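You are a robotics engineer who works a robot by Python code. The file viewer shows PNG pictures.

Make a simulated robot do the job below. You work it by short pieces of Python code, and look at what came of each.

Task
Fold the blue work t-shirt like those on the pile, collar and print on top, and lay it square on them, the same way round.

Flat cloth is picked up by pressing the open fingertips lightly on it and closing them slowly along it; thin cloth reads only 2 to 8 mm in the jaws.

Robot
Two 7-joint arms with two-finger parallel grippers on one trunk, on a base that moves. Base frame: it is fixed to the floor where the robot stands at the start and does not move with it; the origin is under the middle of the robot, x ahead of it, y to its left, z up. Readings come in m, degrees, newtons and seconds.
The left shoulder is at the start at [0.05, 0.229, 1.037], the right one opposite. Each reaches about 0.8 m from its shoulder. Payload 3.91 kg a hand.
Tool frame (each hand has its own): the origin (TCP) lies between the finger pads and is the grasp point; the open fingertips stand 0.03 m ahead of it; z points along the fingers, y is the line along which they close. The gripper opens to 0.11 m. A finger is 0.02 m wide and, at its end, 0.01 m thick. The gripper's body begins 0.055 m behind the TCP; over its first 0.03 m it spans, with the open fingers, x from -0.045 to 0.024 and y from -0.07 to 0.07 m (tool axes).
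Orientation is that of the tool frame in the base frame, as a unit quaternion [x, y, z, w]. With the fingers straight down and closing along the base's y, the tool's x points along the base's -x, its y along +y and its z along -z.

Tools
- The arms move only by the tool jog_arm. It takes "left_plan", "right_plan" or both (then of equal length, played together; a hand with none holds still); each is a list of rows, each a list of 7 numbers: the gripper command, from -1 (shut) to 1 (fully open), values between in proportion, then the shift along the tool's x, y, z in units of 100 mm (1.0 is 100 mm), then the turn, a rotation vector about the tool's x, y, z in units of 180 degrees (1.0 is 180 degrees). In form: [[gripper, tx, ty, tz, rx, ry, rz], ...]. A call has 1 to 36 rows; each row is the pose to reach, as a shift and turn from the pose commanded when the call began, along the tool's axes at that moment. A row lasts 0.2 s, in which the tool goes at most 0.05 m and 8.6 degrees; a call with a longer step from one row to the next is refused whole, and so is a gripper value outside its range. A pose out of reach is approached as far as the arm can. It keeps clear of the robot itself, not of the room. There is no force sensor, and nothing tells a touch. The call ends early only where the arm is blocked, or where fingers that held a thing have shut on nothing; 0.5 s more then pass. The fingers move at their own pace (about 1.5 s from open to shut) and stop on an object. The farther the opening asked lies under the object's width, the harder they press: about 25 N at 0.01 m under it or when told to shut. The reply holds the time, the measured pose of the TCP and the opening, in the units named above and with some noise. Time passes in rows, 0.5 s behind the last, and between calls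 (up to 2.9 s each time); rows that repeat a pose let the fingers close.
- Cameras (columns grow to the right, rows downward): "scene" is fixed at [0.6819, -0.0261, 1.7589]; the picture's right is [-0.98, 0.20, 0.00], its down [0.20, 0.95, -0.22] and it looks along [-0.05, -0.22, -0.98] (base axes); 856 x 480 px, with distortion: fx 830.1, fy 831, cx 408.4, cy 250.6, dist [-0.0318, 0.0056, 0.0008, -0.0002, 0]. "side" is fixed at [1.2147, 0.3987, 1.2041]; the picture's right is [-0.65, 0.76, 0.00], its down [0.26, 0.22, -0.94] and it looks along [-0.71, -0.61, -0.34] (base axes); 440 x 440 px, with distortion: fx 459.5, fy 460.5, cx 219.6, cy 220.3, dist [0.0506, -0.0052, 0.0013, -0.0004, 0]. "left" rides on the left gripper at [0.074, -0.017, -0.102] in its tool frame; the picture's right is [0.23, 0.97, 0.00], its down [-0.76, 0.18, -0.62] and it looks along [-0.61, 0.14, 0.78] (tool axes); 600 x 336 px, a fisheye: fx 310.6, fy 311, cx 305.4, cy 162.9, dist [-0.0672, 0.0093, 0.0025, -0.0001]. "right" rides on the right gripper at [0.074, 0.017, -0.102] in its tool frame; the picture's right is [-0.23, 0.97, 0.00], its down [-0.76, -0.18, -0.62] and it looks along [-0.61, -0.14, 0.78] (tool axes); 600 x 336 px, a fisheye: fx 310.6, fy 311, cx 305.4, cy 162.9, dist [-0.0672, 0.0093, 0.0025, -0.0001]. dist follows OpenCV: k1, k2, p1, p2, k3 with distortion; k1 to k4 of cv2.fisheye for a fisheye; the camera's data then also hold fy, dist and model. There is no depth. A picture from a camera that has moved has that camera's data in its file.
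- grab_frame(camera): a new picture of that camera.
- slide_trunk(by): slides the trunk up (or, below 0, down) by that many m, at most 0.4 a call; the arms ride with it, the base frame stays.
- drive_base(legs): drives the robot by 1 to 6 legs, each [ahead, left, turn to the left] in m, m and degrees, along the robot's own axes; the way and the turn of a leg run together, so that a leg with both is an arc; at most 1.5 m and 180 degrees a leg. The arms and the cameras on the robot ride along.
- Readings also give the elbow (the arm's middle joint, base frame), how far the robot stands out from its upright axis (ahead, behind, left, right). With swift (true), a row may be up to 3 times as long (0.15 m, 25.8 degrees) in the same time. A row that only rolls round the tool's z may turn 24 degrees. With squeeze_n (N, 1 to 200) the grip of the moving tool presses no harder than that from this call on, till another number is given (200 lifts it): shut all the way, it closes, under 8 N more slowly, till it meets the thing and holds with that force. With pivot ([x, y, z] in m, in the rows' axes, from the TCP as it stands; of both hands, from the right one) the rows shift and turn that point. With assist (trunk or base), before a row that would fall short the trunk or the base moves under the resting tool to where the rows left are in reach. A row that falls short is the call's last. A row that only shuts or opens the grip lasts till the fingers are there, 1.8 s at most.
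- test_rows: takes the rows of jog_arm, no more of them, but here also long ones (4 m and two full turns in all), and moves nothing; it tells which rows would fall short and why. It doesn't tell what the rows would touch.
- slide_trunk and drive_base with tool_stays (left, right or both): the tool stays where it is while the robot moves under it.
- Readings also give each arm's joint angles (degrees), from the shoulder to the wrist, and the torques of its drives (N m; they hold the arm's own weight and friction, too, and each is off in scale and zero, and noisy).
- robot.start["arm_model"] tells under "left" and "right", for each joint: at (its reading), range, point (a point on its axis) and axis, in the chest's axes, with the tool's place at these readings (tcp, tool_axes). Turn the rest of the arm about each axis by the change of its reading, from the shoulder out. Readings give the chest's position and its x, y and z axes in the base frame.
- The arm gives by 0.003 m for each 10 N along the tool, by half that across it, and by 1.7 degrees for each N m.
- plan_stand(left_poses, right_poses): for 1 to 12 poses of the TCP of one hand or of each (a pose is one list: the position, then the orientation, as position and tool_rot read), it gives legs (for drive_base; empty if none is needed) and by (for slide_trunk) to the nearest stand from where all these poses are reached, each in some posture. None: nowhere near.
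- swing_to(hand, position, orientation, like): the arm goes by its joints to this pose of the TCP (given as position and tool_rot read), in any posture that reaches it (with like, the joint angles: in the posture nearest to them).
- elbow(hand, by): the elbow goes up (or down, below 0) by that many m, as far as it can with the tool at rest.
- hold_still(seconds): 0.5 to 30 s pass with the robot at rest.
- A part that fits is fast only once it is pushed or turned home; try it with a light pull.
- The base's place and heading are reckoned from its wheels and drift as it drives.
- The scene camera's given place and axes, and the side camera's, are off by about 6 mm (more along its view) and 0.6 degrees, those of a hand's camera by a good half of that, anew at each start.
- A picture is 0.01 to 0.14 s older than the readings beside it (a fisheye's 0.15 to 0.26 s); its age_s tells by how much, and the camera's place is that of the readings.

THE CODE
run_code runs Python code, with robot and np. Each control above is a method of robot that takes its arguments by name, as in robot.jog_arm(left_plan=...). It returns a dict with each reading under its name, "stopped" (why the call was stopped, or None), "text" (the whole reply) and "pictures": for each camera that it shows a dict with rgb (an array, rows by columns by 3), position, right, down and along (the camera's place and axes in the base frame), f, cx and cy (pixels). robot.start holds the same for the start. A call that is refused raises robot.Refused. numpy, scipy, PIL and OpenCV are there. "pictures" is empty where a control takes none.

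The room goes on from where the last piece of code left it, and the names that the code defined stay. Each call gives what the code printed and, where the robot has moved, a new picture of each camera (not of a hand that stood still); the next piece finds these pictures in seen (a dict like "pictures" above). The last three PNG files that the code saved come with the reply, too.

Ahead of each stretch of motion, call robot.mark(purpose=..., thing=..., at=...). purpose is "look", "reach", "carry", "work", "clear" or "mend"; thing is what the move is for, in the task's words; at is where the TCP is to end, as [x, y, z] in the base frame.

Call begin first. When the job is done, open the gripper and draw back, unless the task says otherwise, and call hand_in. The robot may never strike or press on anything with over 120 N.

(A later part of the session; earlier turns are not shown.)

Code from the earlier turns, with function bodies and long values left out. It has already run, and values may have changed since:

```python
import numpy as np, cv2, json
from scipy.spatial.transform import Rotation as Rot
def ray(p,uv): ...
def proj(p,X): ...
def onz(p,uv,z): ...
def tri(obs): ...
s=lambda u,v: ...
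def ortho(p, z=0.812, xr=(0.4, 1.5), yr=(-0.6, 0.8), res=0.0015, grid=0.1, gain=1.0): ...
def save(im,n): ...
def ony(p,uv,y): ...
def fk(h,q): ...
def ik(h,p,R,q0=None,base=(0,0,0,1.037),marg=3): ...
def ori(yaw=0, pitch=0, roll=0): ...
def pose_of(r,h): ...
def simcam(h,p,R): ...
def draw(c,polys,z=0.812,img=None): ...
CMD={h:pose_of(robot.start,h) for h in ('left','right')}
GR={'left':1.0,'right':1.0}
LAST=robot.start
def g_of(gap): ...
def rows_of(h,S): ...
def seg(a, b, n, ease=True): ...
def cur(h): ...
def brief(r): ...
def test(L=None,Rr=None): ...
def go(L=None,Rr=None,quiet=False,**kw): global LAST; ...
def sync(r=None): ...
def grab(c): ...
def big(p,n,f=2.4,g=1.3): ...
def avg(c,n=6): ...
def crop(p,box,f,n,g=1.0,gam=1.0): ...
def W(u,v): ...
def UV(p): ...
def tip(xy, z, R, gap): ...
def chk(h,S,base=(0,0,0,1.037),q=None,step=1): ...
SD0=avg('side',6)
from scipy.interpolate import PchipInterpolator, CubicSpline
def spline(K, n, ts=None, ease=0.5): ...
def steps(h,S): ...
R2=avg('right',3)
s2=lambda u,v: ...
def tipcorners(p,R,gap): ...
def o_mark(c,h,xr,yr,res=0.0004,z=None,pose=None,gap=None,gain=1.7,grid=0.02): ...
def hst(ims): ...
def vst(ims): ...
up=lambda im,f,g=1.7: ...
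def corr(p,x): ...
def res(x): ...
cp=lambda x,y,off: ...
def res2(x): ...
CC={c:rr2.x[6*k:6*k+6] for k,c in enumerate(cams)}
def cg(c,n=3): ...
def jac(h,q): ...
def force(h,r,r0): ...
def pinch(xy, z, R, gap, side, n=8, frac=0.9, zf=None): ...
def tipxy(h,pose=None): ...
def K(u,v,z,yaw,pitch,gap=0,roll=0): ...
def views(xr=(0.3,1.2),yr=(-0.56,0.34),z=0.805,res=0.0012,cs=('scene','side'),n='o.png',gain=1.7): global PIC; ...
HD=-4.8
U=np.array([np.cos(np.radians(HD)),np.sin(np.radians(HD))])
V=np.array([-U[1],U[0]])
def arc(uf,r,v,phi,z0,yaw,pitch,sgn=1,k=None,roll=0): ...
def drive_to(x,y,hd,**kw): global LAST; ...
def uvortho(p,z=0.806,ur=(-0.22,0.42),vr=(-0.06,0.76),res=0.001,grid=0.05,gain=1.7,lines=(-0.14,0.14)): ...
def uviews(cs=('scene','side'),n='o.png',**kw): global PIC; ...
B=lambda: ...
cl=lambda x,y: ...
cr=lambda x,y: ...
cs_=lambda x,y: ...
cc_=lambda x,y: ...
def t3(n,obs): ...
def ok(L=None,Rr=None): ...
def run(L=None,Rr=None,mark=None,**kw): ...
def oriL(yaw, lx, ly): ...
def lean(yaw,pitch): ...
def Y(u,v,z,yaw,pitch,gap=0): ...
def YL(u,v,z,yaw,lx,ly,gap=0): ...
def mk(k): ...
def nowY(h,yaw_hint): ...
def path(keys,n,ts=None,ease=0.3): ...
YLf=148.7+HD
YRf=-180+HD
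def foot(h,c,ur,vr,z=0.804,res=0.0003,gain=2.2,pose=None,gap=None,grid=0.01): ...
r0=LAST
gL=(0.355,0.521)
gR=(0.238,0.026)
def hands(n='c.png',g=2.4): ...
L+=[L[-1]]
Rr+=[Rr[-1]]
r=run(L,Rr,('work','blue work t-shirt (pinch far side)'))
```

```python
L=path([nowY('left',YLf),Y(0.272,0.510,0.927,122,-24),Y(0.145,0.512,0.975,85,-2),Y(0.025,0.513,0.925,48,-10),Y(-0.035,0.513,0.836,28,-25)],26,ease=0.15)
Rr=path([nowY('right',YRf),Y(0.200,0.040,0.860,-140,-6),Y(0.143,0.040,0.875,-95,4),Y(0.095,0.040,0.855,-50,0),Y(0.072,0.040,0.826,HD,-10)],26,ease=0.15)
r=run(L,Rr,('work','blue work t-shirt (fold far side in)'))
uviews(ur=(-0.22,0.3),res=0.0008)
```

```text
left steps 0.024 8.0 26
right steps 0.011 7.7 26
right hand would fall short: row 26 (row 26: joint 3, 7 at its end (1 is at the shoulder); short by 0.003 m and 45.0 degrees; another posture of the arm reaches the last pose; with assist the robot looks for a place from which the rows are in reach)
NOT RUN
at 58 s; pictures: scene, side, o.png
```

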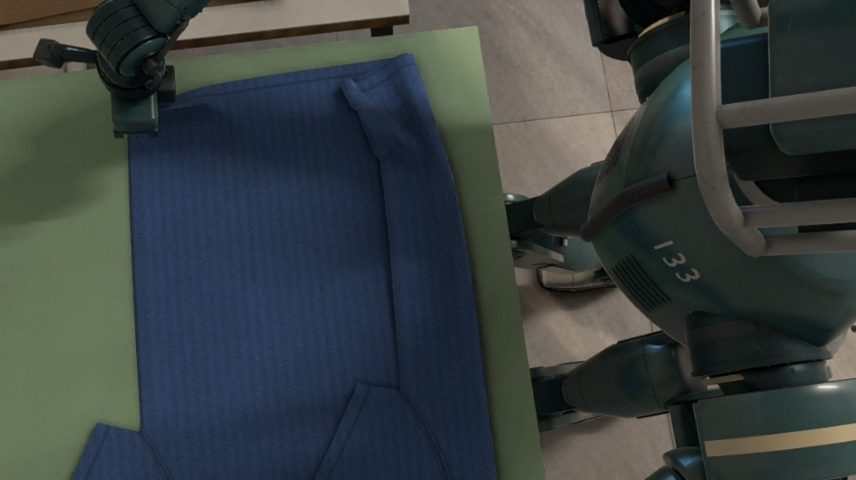

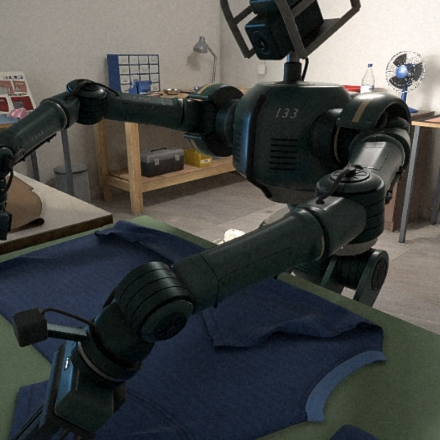

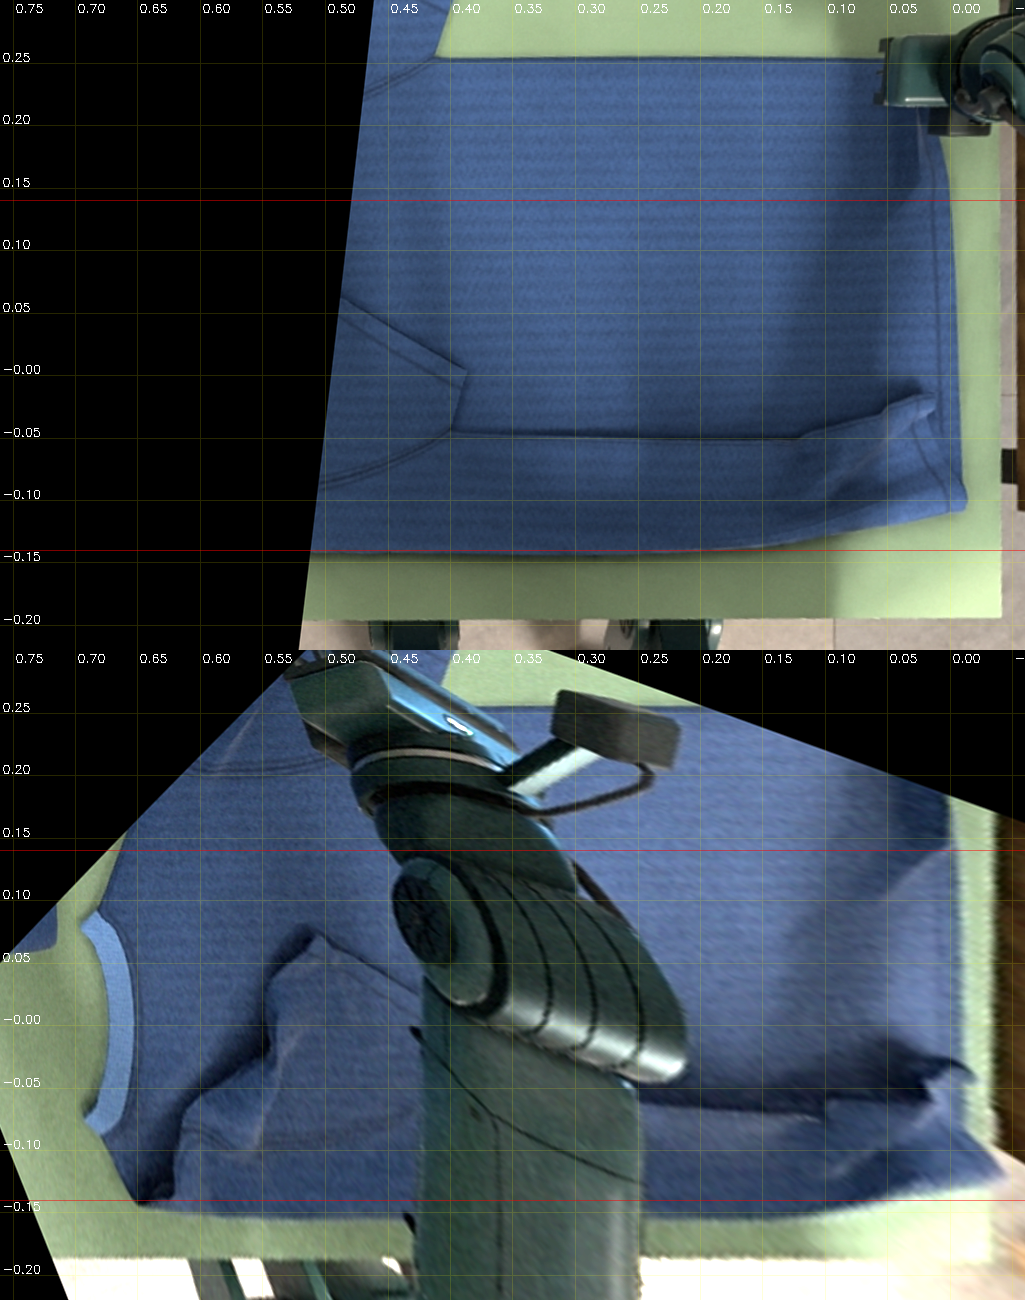

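```python
def rows_of(h,S):
    p0,R0=CMD[h]; out=[]; prev=np.zeros(3)
    for p,R,g in S:
        w=Rot.from_matrix(R0.T@R).as_rotvec(); n=np.linalg.norm(w)
        if n>1e-6:
            w2=w*(1-2*np.pi/n)
            if np.linalg.norm(w2-prev)<np.linalg.norm(w-prev): w=w2
        prev=w
        out.append([float(g)]+list(map(float,R0.T@(np.array(p)-p0)*10))+list(map(float,w/np.pi)))
    return out
Rr=path([nowY('right',YRf),Y(0.200,0.040,0.860,-141,-6),Y(0.143,0.040,0.875,-97,4),Y(0.095,0.040,0.855,-53,0),Y(0.072,0.040,0.826,-9,-10)],26,ease=0.15)
print(np.round(rows_of('right',Rr)[-1],3))
r=run(L,Rr,('work','blue work t-shirt (fold far side in)'))
uviews(ur=(-0.22,0.3),res=0.0008)
```

```text
[-1.    -1.419  0.003 -0.616  0.211 -0.002 -0.954]
left steps 0.024 8.0 26
right steps 0.011 7.6 26
every row is in reach
left [0.7092 0.0471 0.8663] err mm [-1.   0.  -1.1] deg 0.2 gap 0.003 q [98.4, 58.7, -100.4, 103.1, -62.0, 92.0, -104.1] tq [10.02, -0.45, 5.26, -0.83, 0.03, 0.67, -0.13] elb [0.566, 0.2949, 1.0579]
right [ 0.7712 -0.44    0.8564] err mm [-0.  -0.  -0.9] deg 0.4 gap 0.0036 q [102.8, 42.2, -107.8, 86.9, -72.4, 88.7, -133.5] tq [12.85, -0.28, 5.22, -2.01, -0.38, 0.77, 0.01] elb [0.559, -0.6129, 1.084]
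stopped None t 64.1 base [0.3025, -0.1643, -4.3] chest [0.304, -0.1699, 1.0361] out [0.57, 0.3, 0.55, 0.5]
at 64 s; pictures: scene, right, left, side, o.png
```

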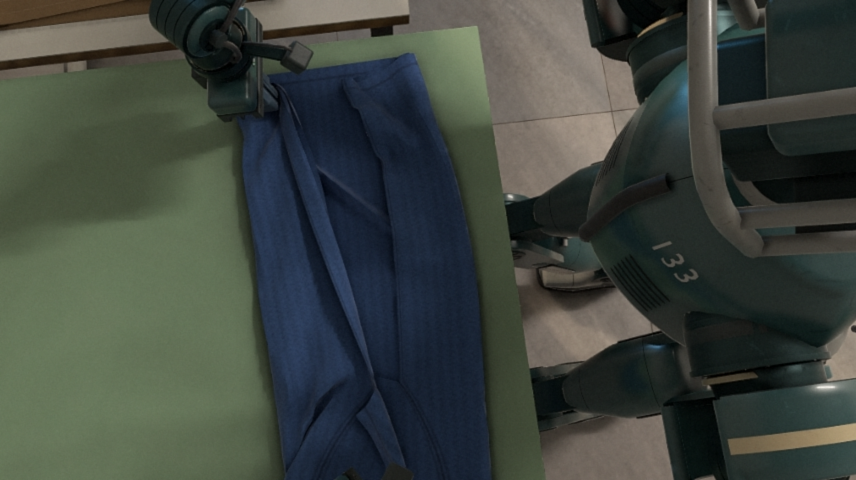

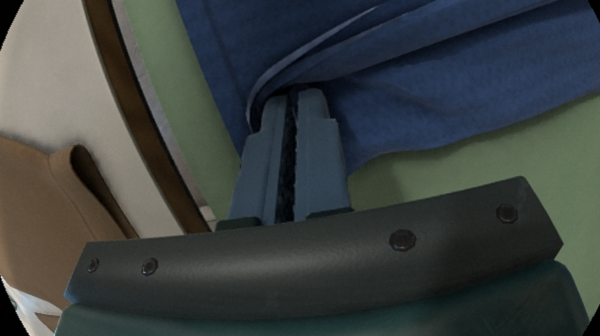

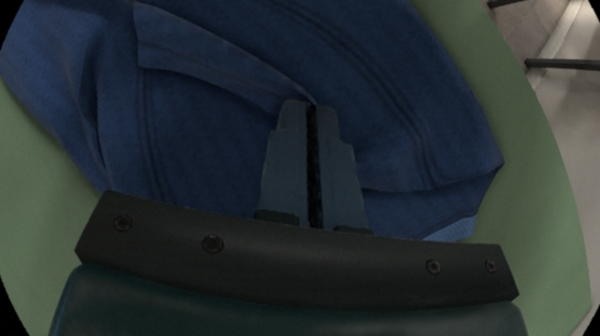

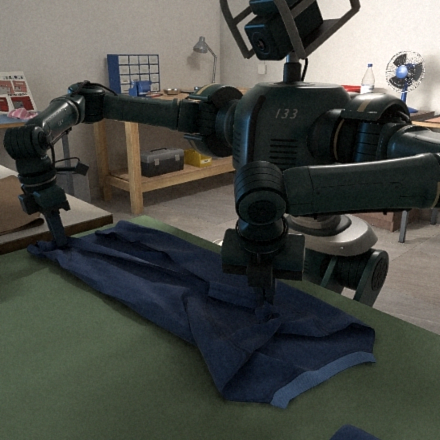

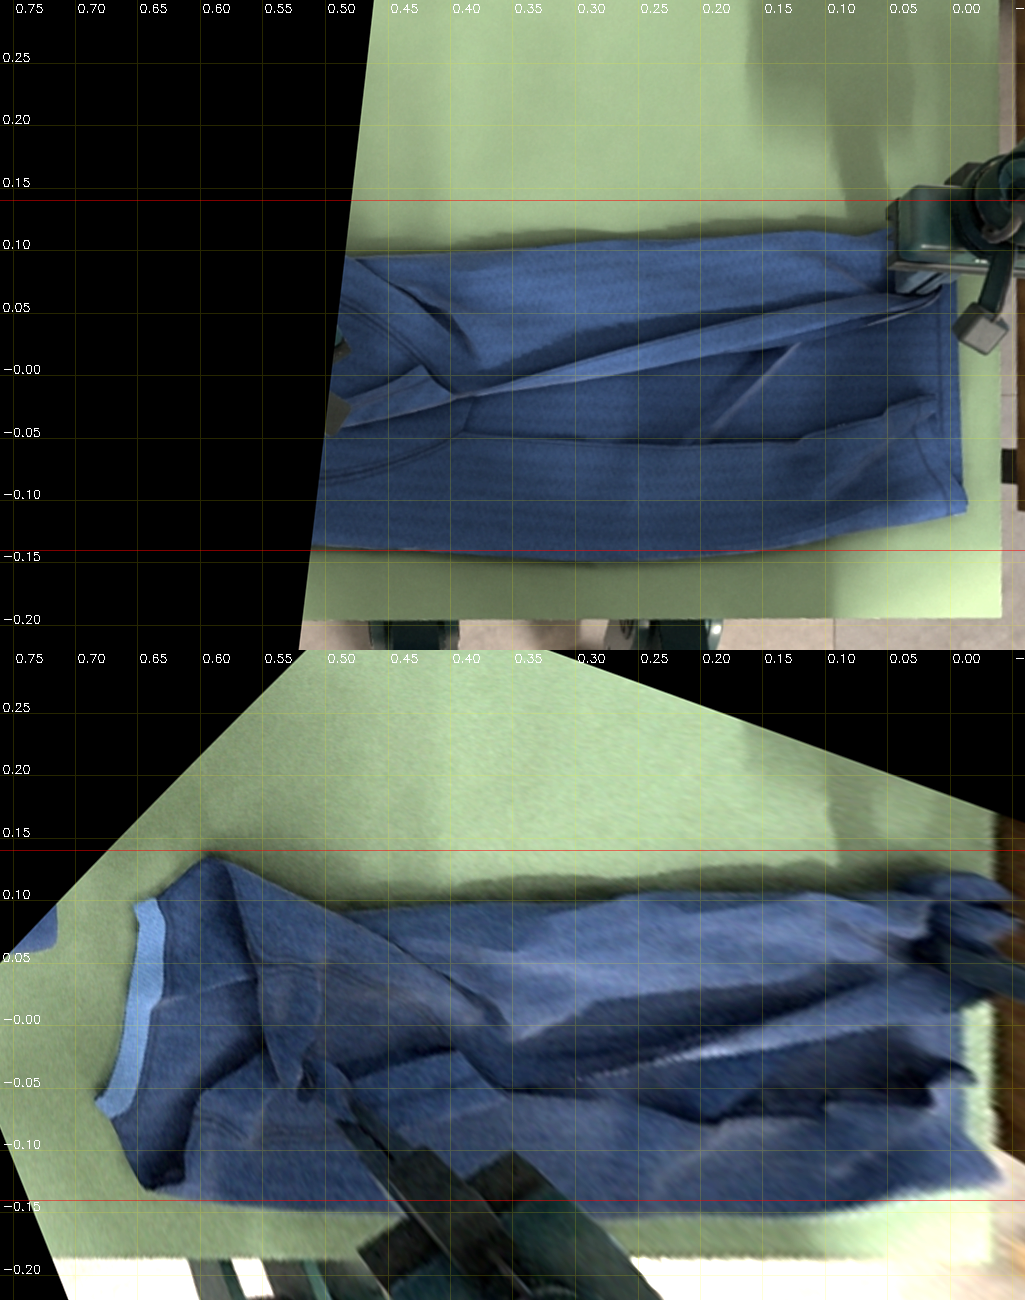

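```python
sd=cg('side',8)
save(vst([crop(sd,(170,270,390,420),6,None,3.0,0.9),crop(sd,(10,210,230,330),6,None,3.0,0.9)]),'c.png')
l=cg('left'); r_=cg('right')
save(vst([up(l['rgb'][0:250,0:600],2.2,2.6),up(r_['rgb'][0:200,100:600],2.64,2.2)]),'c2.png')
crop(PIC['scene'],(200,40,520,480),2.8,'c3.png',2.2,0.9)
```

```text
at 64 s; pictures: c.png, c2.png, c3.png
```

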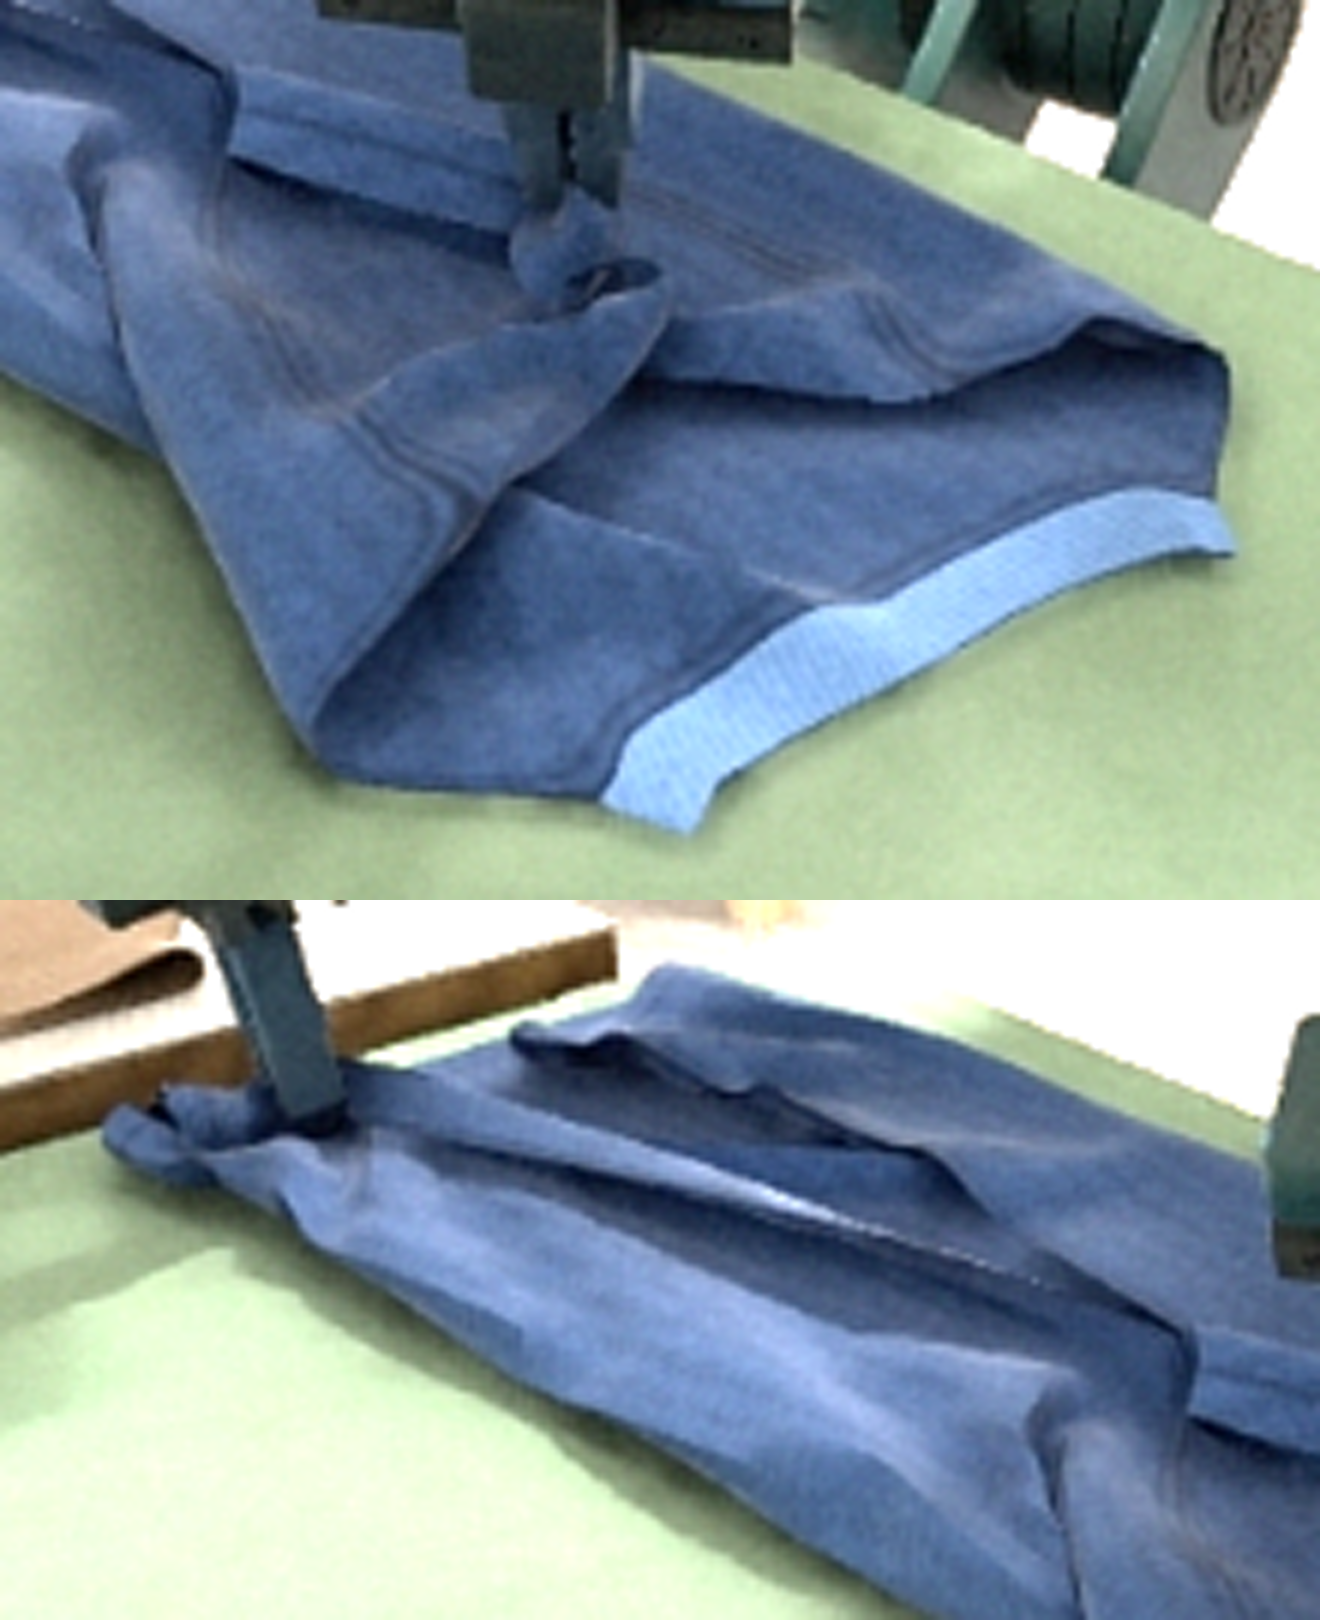

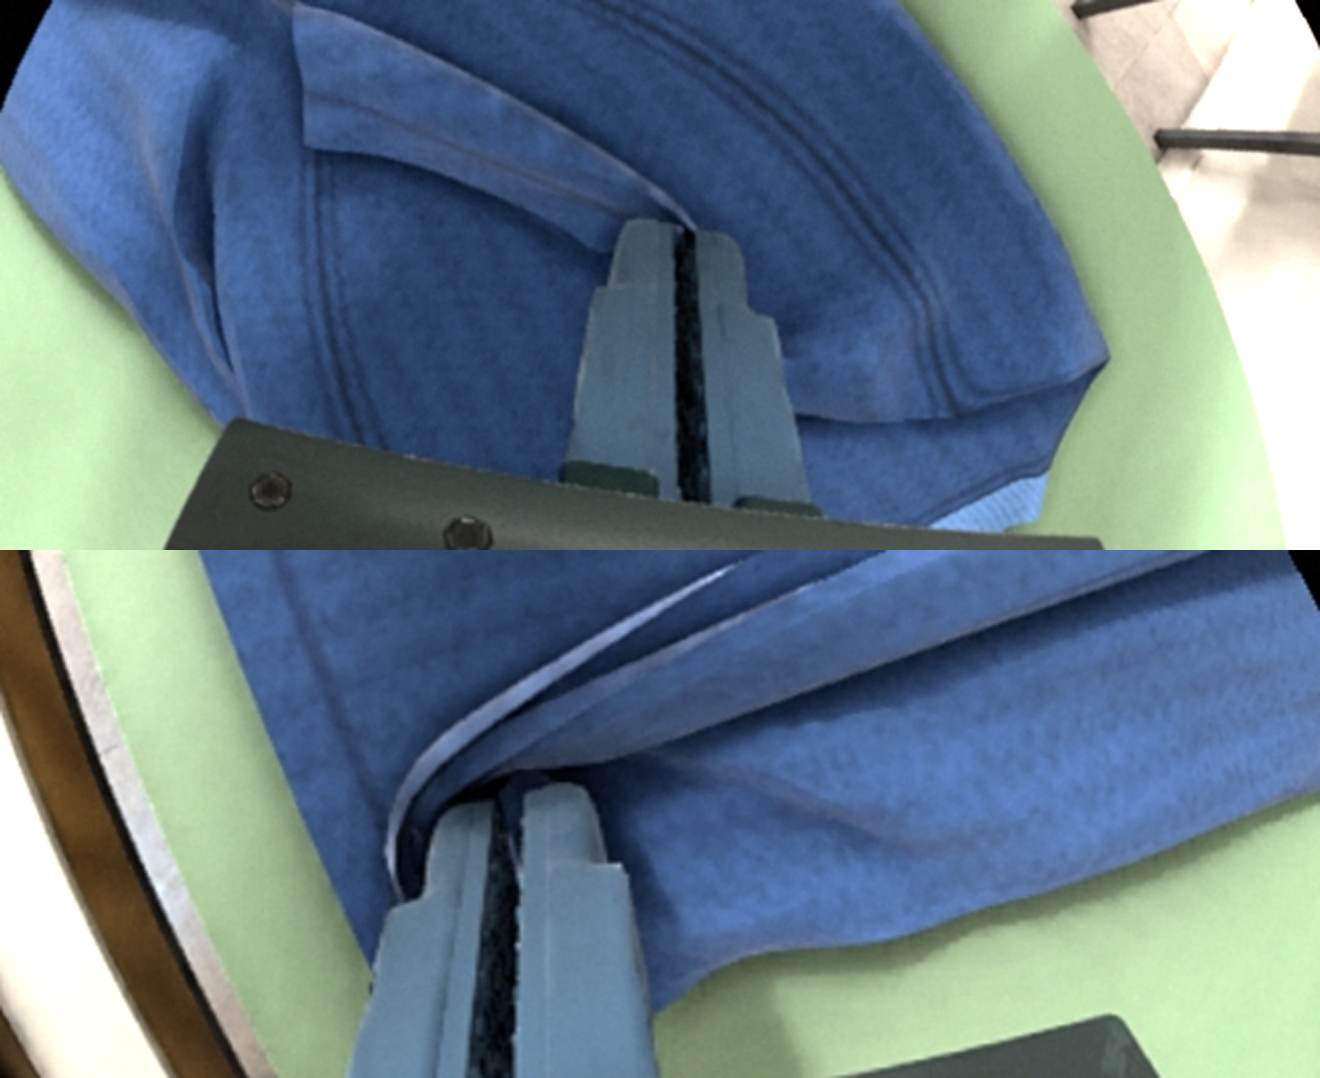

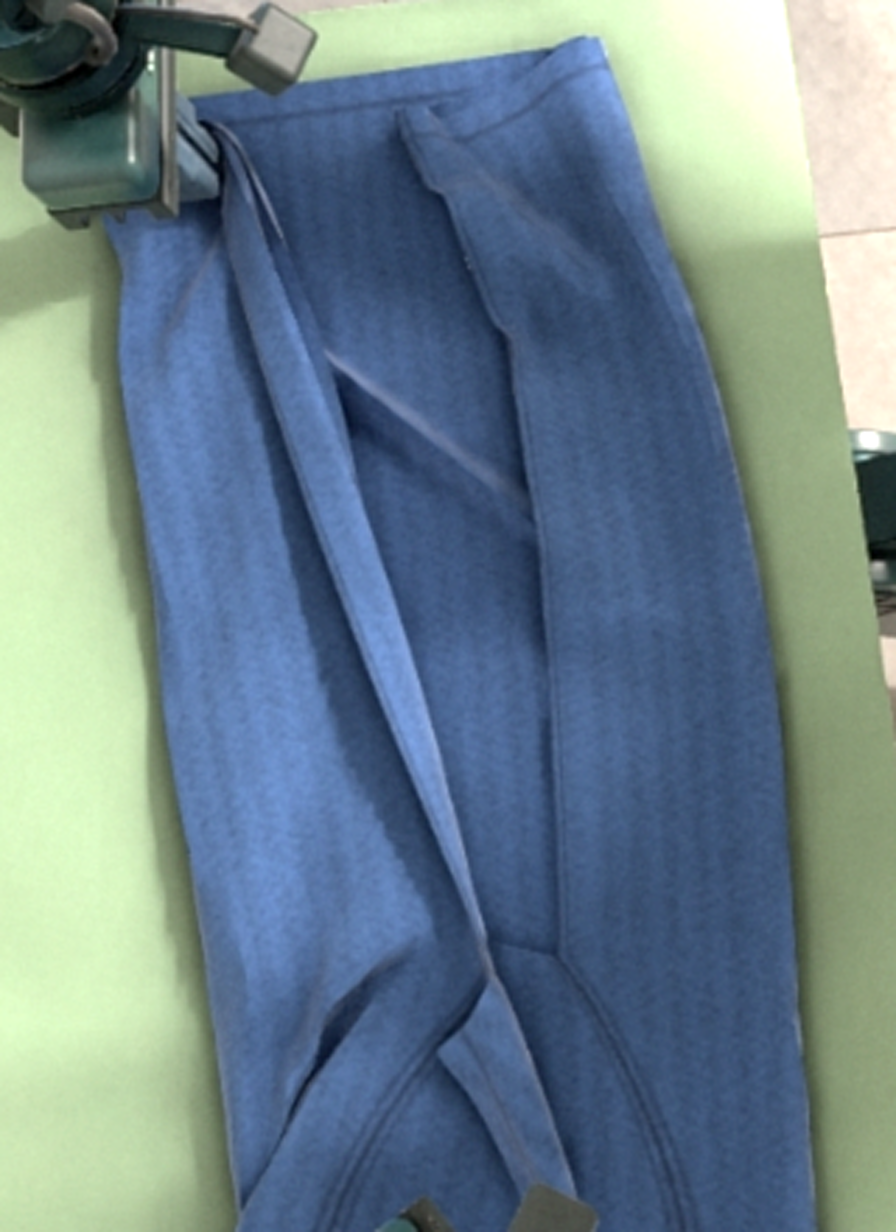

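```python
print('neighbour table',tri([(corr(SD0,CC['side']),s(270,516)),(corr(R2,CC['right']),s2(130,78))]))
print('roll',tri([(corr(R2,CC['right']),s2(335,388)),(corr(SD0,CC['side']),s(103,527))]))
L=path([nowY('left',28),Y(0.035,0.507,0.925,50,-10),Y(0.150,0.505,0.975,87,-2),Y(0.275,0.512,0.922,123,-25),Y(0.354,0.516,0.822,YLf,-44)],26,ease=0.15)
Rr=path([nowY('right',-9),Y(0.098,0.046,0.856,-53,0),Y(0.146,0.046,0.876,-97,4),Y(0.204,0.040,0.860,-141,-6),Y(0.243,0.038,0.820,YRf+1,-15)],26,ease=0.15)
r=run(L,Rr,('mend','blue work t-shirt (open the skewed far fold again)'))
uviews(ur=(-0.22,0.3),res=0.0008)
```

```text
neighbour table (array([ 0.5766, -0.5214,  0.8189]), [0.0008, 0.0008])
roll (array([ 0.731 , -0.5704,  0.8341]), [0.0037, 0.0037])
left steps 0.023 8.0 26
right steps 0.011 7.6 26
every row is in reach
left [1.0697 0.0244 0.8499] err mm [-0.4  0.6 -0.6] deg 0.2 gap 0.0028 q [85.4, 24.9, -91.0, 32.6, -66.3, 46.1, -34.6] tq [17.59, -0.06, 3.44, -0.64, 0.21, -0.65, -0.02] elb [0.6669, 0.1449, 1.0129]
right [ 0.9279 -0.4556  0.8511] err mm [-0.7 -0.6 -0.5] deg 0.3 gap 0.0037 q [103.9, 28.0, -118.8, 61.5, -76.0, 63.9, 30.2] tq [15.81, -0.33, 4.75, -2.28, -0.18, 0.07, 0.2] elb [0.6021, -0.5528, 1.0942]
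stopped None t 70.0 base [0.3025, -0.1643, -4.3] chest [0.3039, -0.17, 1.0362] out [0.78, 0.3, 0.39, 0.43]
at 70 s; pictures: scene, right, left, side, o.png
```

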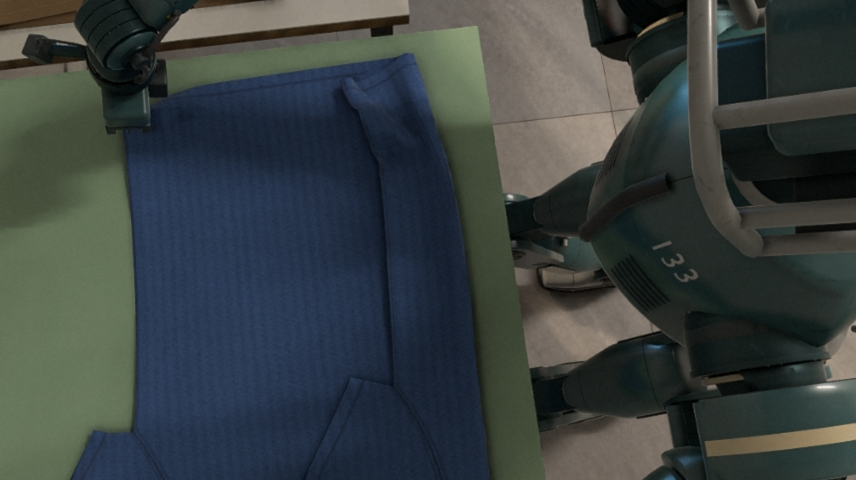

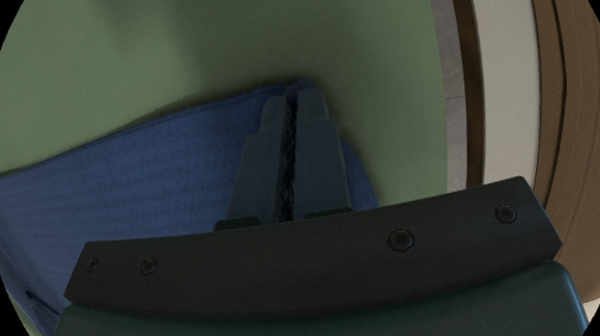

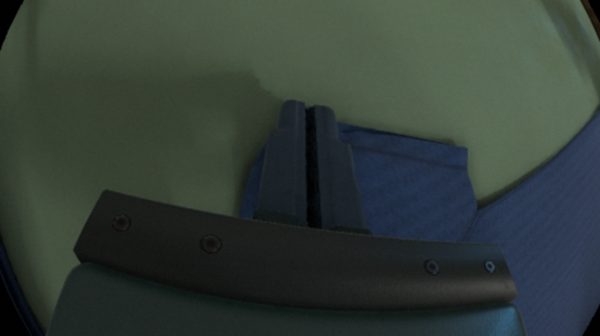

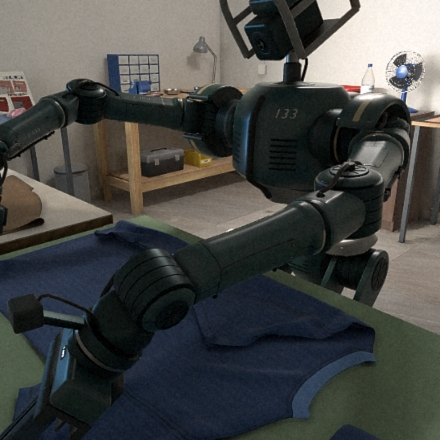

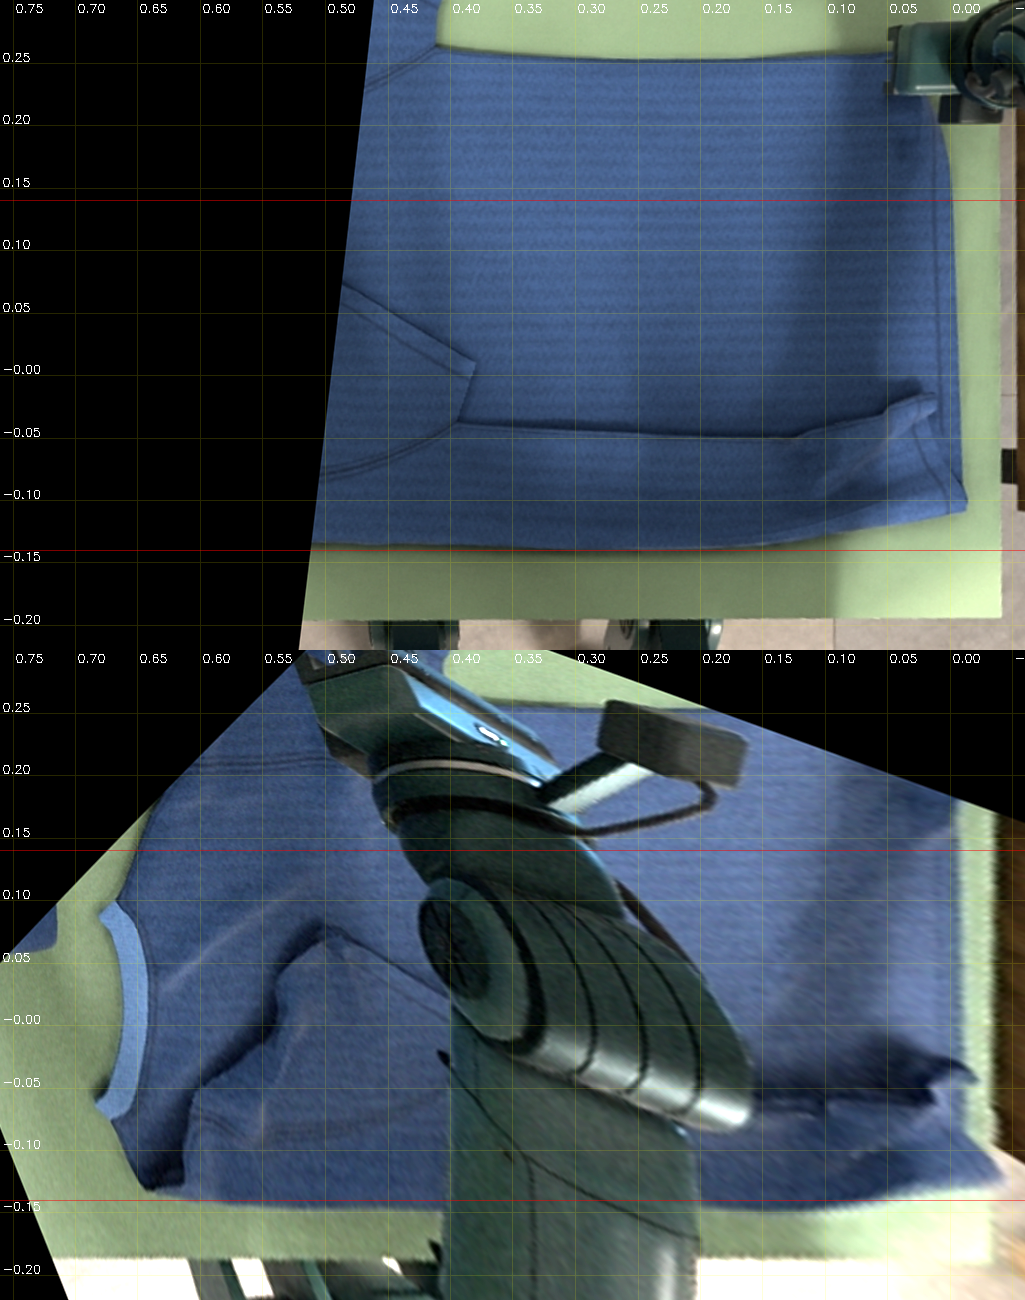

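```python
def body_pts(h,p,R):
    P=[(x,y,z) for x in(-.045,.024) for y in(-.07,.07) for z in(-.055,-.085)]
    P+=[(x,y,z) for x in(-.058,.03) for y in(-.035,.035) for z in(-.075,-.12)]
    P+=[(.045*np.cos(a),.045*np.sin(a),z) for a in np.arange(0,6.28,.52) for z in(-.13,-.19,-.23)]
    cy=-.017 if h=='left' else .017
    P+=[(.08+a,cy+b,-.11+c) for a in(-.02,.02) for b in(-.02,.02) for c in(-.02,.02)]
    return p+np.array(P)@R.T
def ground(P):
    x,y=P[:,0],P[:,1]; g=np.full(len(P),0.803)
    v=(x-0.577)*0.075+(y+0.521)
    g[(v<0.005)&(x>0.55)]=0.82; g[(v<-0.03)&(x>0.68)]=0.855
    g[(x>0.84)&(x<1.22)&(y>0.245)&(y<0.56)]=0.85
    g[x<0.535+0.075*(y-0.1)-0.005]=0
    return g
def clear(h,S): return [int(1000*np.min((lambda P:P[:,2]-ground(P))(body_pts(h,p,R)))) for p,R,g in S]
U3=lambda:np.r_[U,0]; V3=lambda:np.r_[V,0]; Z3=np.array([0,0,1.])
def flipR(d0,h0,axis,phi,beta,gam):
    Q=Rot.from_rotvec(np.radians(phi)*axis).as_matrix(); d,h,n=Q@d0,Q@h0,Q@Z3
    b,g=np.radians(beta),np.radians(gam); w=h*np.cos(b)+n*np.sin(b)
    z=np.cos(g)*w-np.sin(g)*d; x=-(np.sin(g)*w+np.cos(g)*d); return np.c_[x,np.cross(z,x),z]
def flip(d0,h0,axis,keys,n,ts=None,ease=0.15):
    A=np.array(keys,float); ts=np.linspace(0,1,len(A)) if ts is None else np.array(ts,float)/ts[-1]; f=PchipInterpolator(ts,A); out=[]
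    for i in range(0,n+1):
        t=i/n; t=min((1-ease)*t+ease*(0.5-0.5*np.cos(np.pi*t)),1); k=f(t); R=flipR(d0,h0,axis,*k[3:6])
        out.append((np.r_[W(k[0],k[1]),k[2]]-0.03*R[:,2],R,-1.0))
    return out
a=np.radians(148.7); dL=np.cos(a)*U3()+np.sin(a)*V3(); hL=np.cross(Z3,dL); ax=-V3()
a=np.radians(181); dR=np.cos(a)*U3()+np.sin(a)*V3(); hR=-np.cross(Z3,dR)
zl=tipxy('left')[2]; zr=tipxy('right')[2]
FL=flip(dL,hL,ax,[(0.354,0.516,zl,0,-90,44),(0.28,0.510,0.925,42,-42,14),(0.155,0.506,0.980,90,0,0),(0.035,0.506,0.930,138,28,6),(-0.02,0.508,0.848,180,46,18)],32,ts=[0,.27,.54,.78,1])
FR=flip(dR,hR,ax,[(0.243,0.038,zr,0,-90,15),(0.205,0.044,0.864,42,-45,-16),(0.148,0.048,0.884,90,0,-30),(0.102,0.048,0.864,138,32,-14),(0.075,0.046,0.838,180,50,8)],32,ts=[0,.27,.54,.78,1])
for h,F in(('left',FL),('right',FR)):
    print(np.linalg.norm(F[0][0]-CMD[h][0]),np.degrees(Rot.from_matrix(F[0][1]@CMD[h][1].T).magnitude()))
    print(clear(h,F)); print([int(np.degrees(np.arccos(-R[2,2]))) for p,R,g in F]); chk(h,F,B(),step=8)
print(ok(FL[1:],FR[1:]))
```

```text
2.220446049250313e-16 1.0253021542680717e-14
[55, 64, 72, 79, 87, 93, 100, 105, 111, 116, 122, 129, 137, 147, 157, 166, 175, 181, 177, 169, 159, 148, 137, 127, 117, 109, 101, 92, 83, 73, 64, 54, 44]
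[44, 43, 43, 44, 45, 46, 47, 49, 51, 53, 55, 56, 57, 58, 58, 58, 58, 58, 58, 58, 57, 57, 56, 55, 54, 52, 51, 50, 49, 48, 48, 47, 46]
l 0 [1.07  0.024 0.851] [ 86  25 -91  33 -67  46 -34] 0.000 0.0 elb [ 0.34  0.34 -0.02]
l 8 [1.016 0.033 0.934] [ 89  29 -80  28 -52  74 -47] 0.000 0.0 elb [ 0.33  0.36 -0.  ]
l 16 [0.909 0.042 0.994] [ 88  43 -71  50 -44  90 -71] 0.000 0.0 elb [ 0.29  0.43 -0.  ]
l 24 [0.777 0.052 0.951] [  75   67  -65   92  -45   81 -105] 0.000 0.0 elb [ 0.19  0.51 -0.03]
l 32 [0.713 0.057 0.869] [  63   81  -68  113  -54   62 -137] 0.000 0.0 elb [ 0.11  0.53 -0.02]
5.551115123125783e-17 1.8498190291616656e-14
[90, 89, 88, 86, 66, 62, 58, 54, 37, 31, 26, 23, 22, 23, 27, 33, 52, 55, 52, 47, 24, 16, 10, 5, 4, 4, 5, 7, 10, 12, 29, 31, 32]
[14, 15, 17, 20, 24, 28, 32, 37, 41, 45, 49, 52, 54, 56, 58, 58, 58, 59, 59, 59, 59, 59, 59, 58, 57, 55, 53, 51, 49, 46, 44, 42, 40]
r 0 [ 0.929 -0.455  0.852] [ 104   28 -119   61  -76   64   30] 0.000 0.0 elb [ 0.33 -0.36  0.06]
r 8 [ 0.896 -0.465  0.883] [ 93  48 -98  67 -52  60  -9] 0.000 0.0 elb [ 0.27 -0.44  0.01]
r 16 [ 0.848 -0.464  0.899] [ 80  50 -80  62 -38  78 -75] 0.000 0.0 elb [ 0.26 -0.46 -0.03]
r 24 [ 0.801 -0.459  0.882] [  74   52  -73   68  -44   87 -133] 0.000 0.0 elb [ 0.25 -0.46 -0.05]
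r 32 [ 0.772 -0.453  0.861] [  74   57  -73   83  -59   83 -158] 0.000 0.0 elb [ 0.23 -0.48 -0.04]
left steps 0.02 5.7 32
right steps 0.007 8.2 32
every row is in reach
True
at 70 s; pictures: scene, side
```

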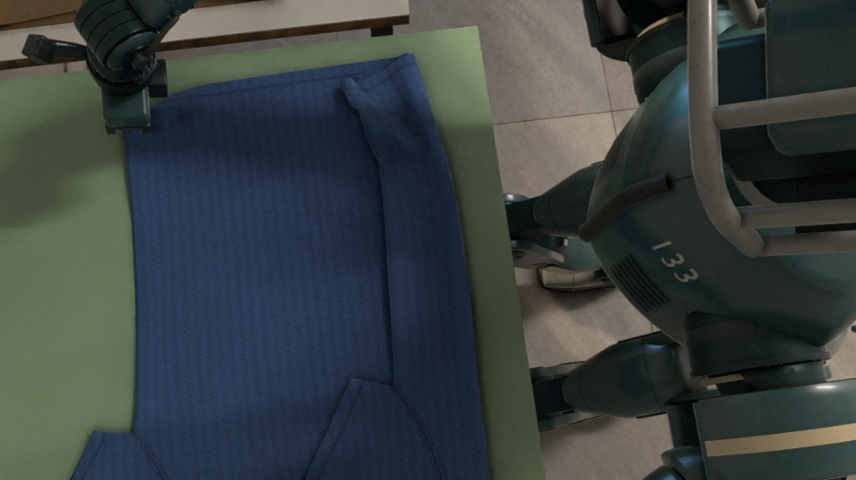

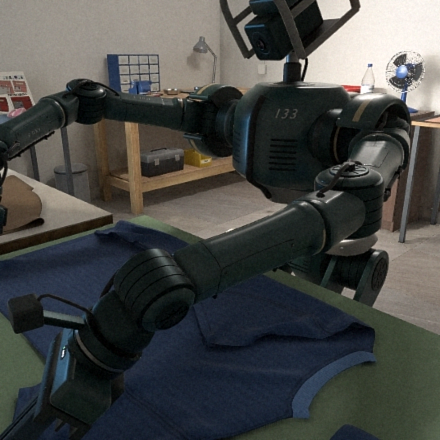

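```python
FR=flip(dR,hR,ax,[(0.243,0.038,zr,0,-90,15),(0.205,0.044,0.864,42,-48,-16),(0.148,0.049,0.884,90,0,-34),(0.102,0.050,0.866,138,43,-17),(0.075,0.047,0.840,180,56,6)],33,ts=[0,.27,.54,.79,1])
FL=flip(dL,hL,ax,[(0.354,0.516,zl,0,-90,44),(0.28,0.510,0.925,42,-42,14),(0.155,0.506,0.980,90,0,0),(0.035,0.506,0.930,138,28,6),(-0.02,0.508,0.848,180,46,18)],33,ts=[0,.27,.54,.79,1])
print(clear('right',FR))
if ok(FL[1:],FR[1:]):
    r=run(FL[1:20],FR[1:20],('work','blue work t-shirt (fold far side in)'))
uviews(ur=(-0.22,0.3),res=0.0008); hands()
```

```text
[90, 90, 89, 87, 68, 66, 62, 58, 54, 37, 33, 29, 28, 29, 33, 38, 61, 64, 66, 62, 58, 35, 31, 29, 29, 30, 31, 45, 46, 47, 47, 48, 47, 47]
left steps 0.018 5.4 33
right steps 0.007 8.8 33
every row is in reach
at 70 s; pictures: scene, side, o.png, c.png
```

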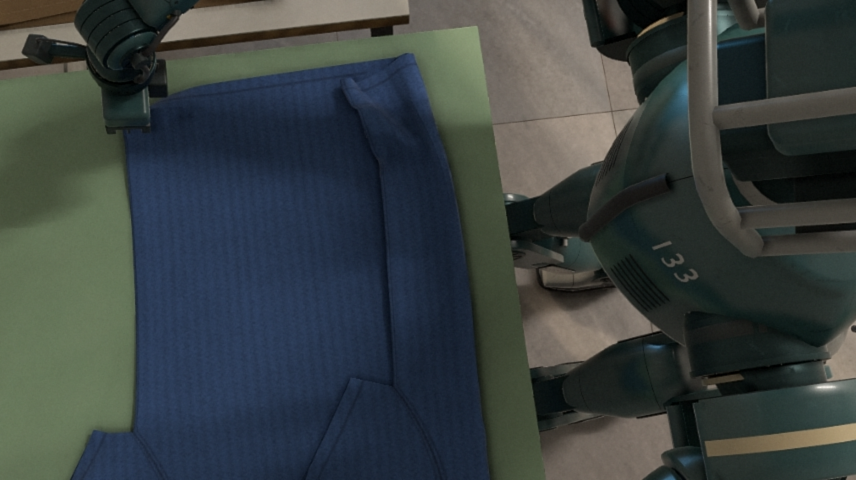

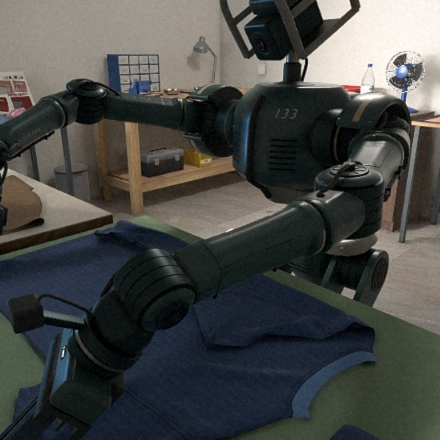

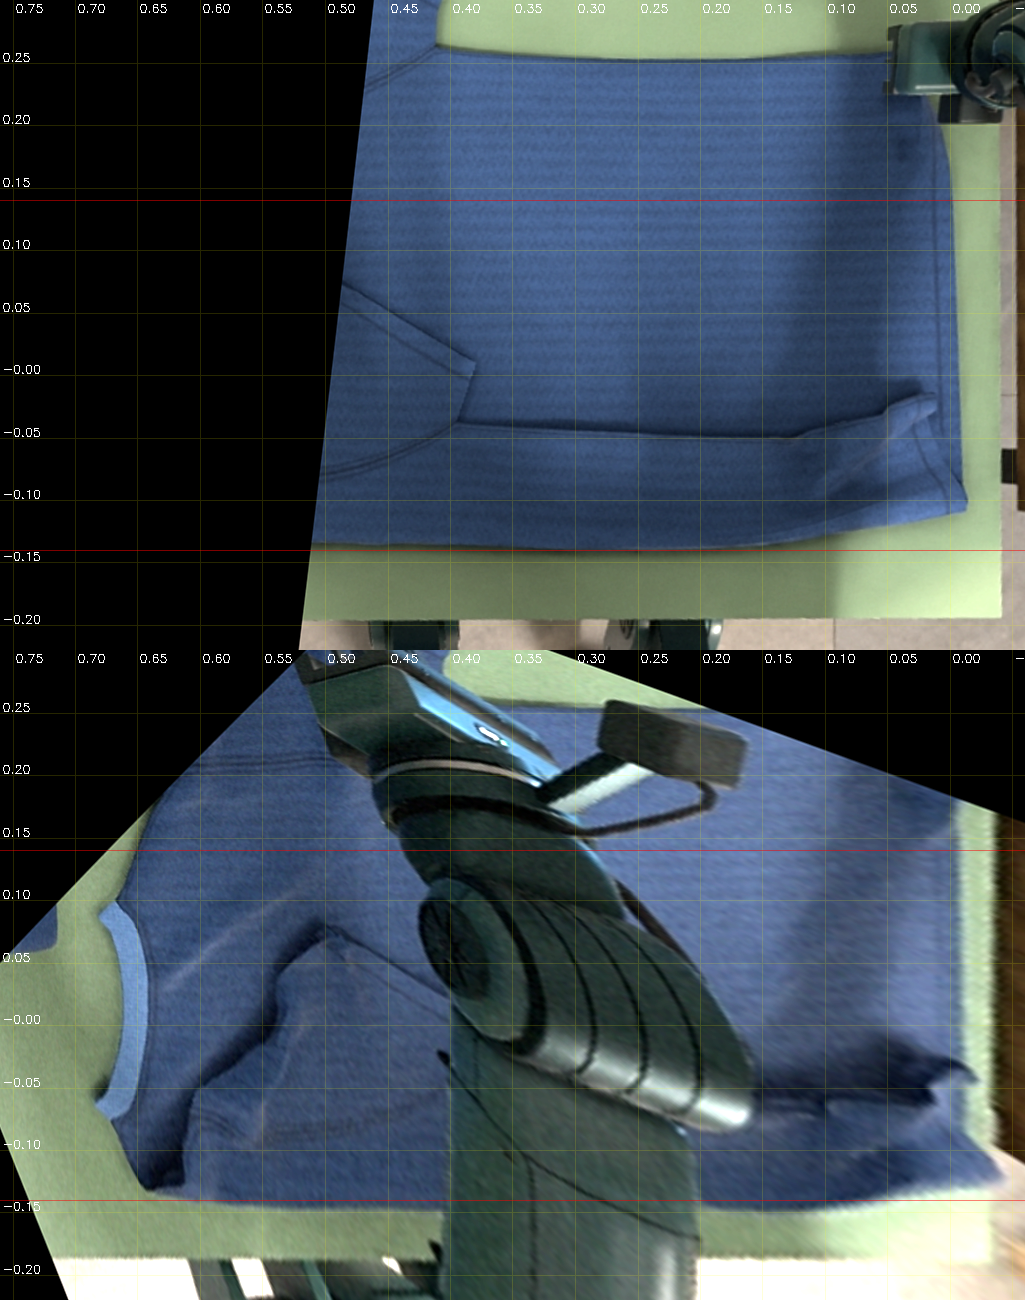

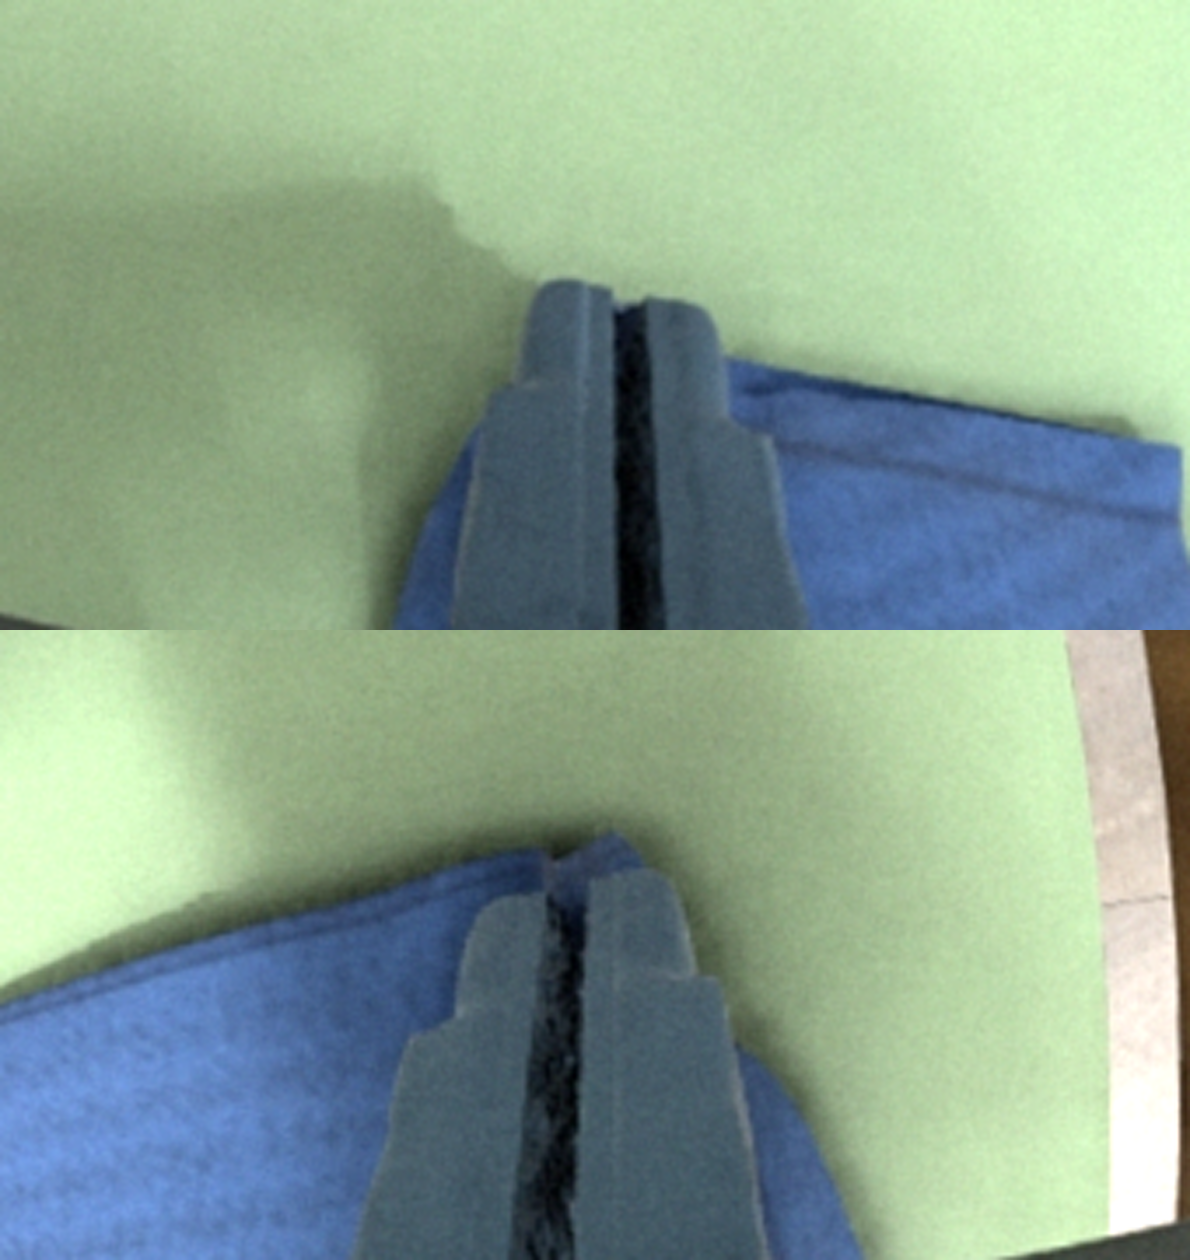

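```python
FR=flip(dR,hR,ax,[(0.243,0.038,zr,0,-90,15),(0.205,0.044,0.864,42,-48,-16),(0.148,0.049,0.884,90,0,-34),(0.102,0.050,0.866,138,43,-17),(0.075,0.047,0.840,180,56,6)],35,ts=[0,.27,.54,.79,1])
FL=flip(dL,hL,ax,[(0.354,0.516,zl,0,-90,44),(0.28,0.510,0.925,42,-42,14),(0.155,0.506,0.980,90,0,0),(0.035,0.506,0.930,138,28,6),(-0.02,0.508,0.848,180,46,18)],35,ts=[0,.27,.54,.79,1])
if ok(FL[1:],FR[1:]):
    r=run(FL[1:21],FR[1:21],('work','blue work t-shirt (fold far side in)'))
    uviews(ur=(-0.22,0.3),res=0.0008)
```

```text
left steps 0.017 5.1 35
right steps 0.006 8.2 35
every row is in reach
left steps 0.016 5.1 20
right steps 0.006 8.1 20
every row is in reach
left [0.8725 0.046  0.993 ] err mm [ 0.3  0.7 -0.9] deg 0.3 gap 0.0028 q [85.2, 49.9, -69.9, 62.1, -42.9, 89.7, -79.8] tq [13.27, 0.07, 5.3, 0.23, 0.74, -0.33, -0.12] elb [0.601, 0.2629, 1.028]
right [ 0.8346 -0.4609  0.899 ] err mm [ 0.5 -0.6 -1.5] deg 0.2 gap 0.0034 q [80.4, 50.6, -78.9, 64.6, -42.7, 80.9, -90.8] tq [13.73, 0.88, 5.99, 0.17, 0.91, 0.2, 0.11] elb [0.528, -0.6438, 1.0069]
stopped None t 74.7 base [0.3025, -0.1643, -4.3] chest [0.3043, -0.17, 1.0392] out [0.61, 0.3, 0.52, 0.52]
at 76 s; pictures: scene, right, left, side, o.png
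```

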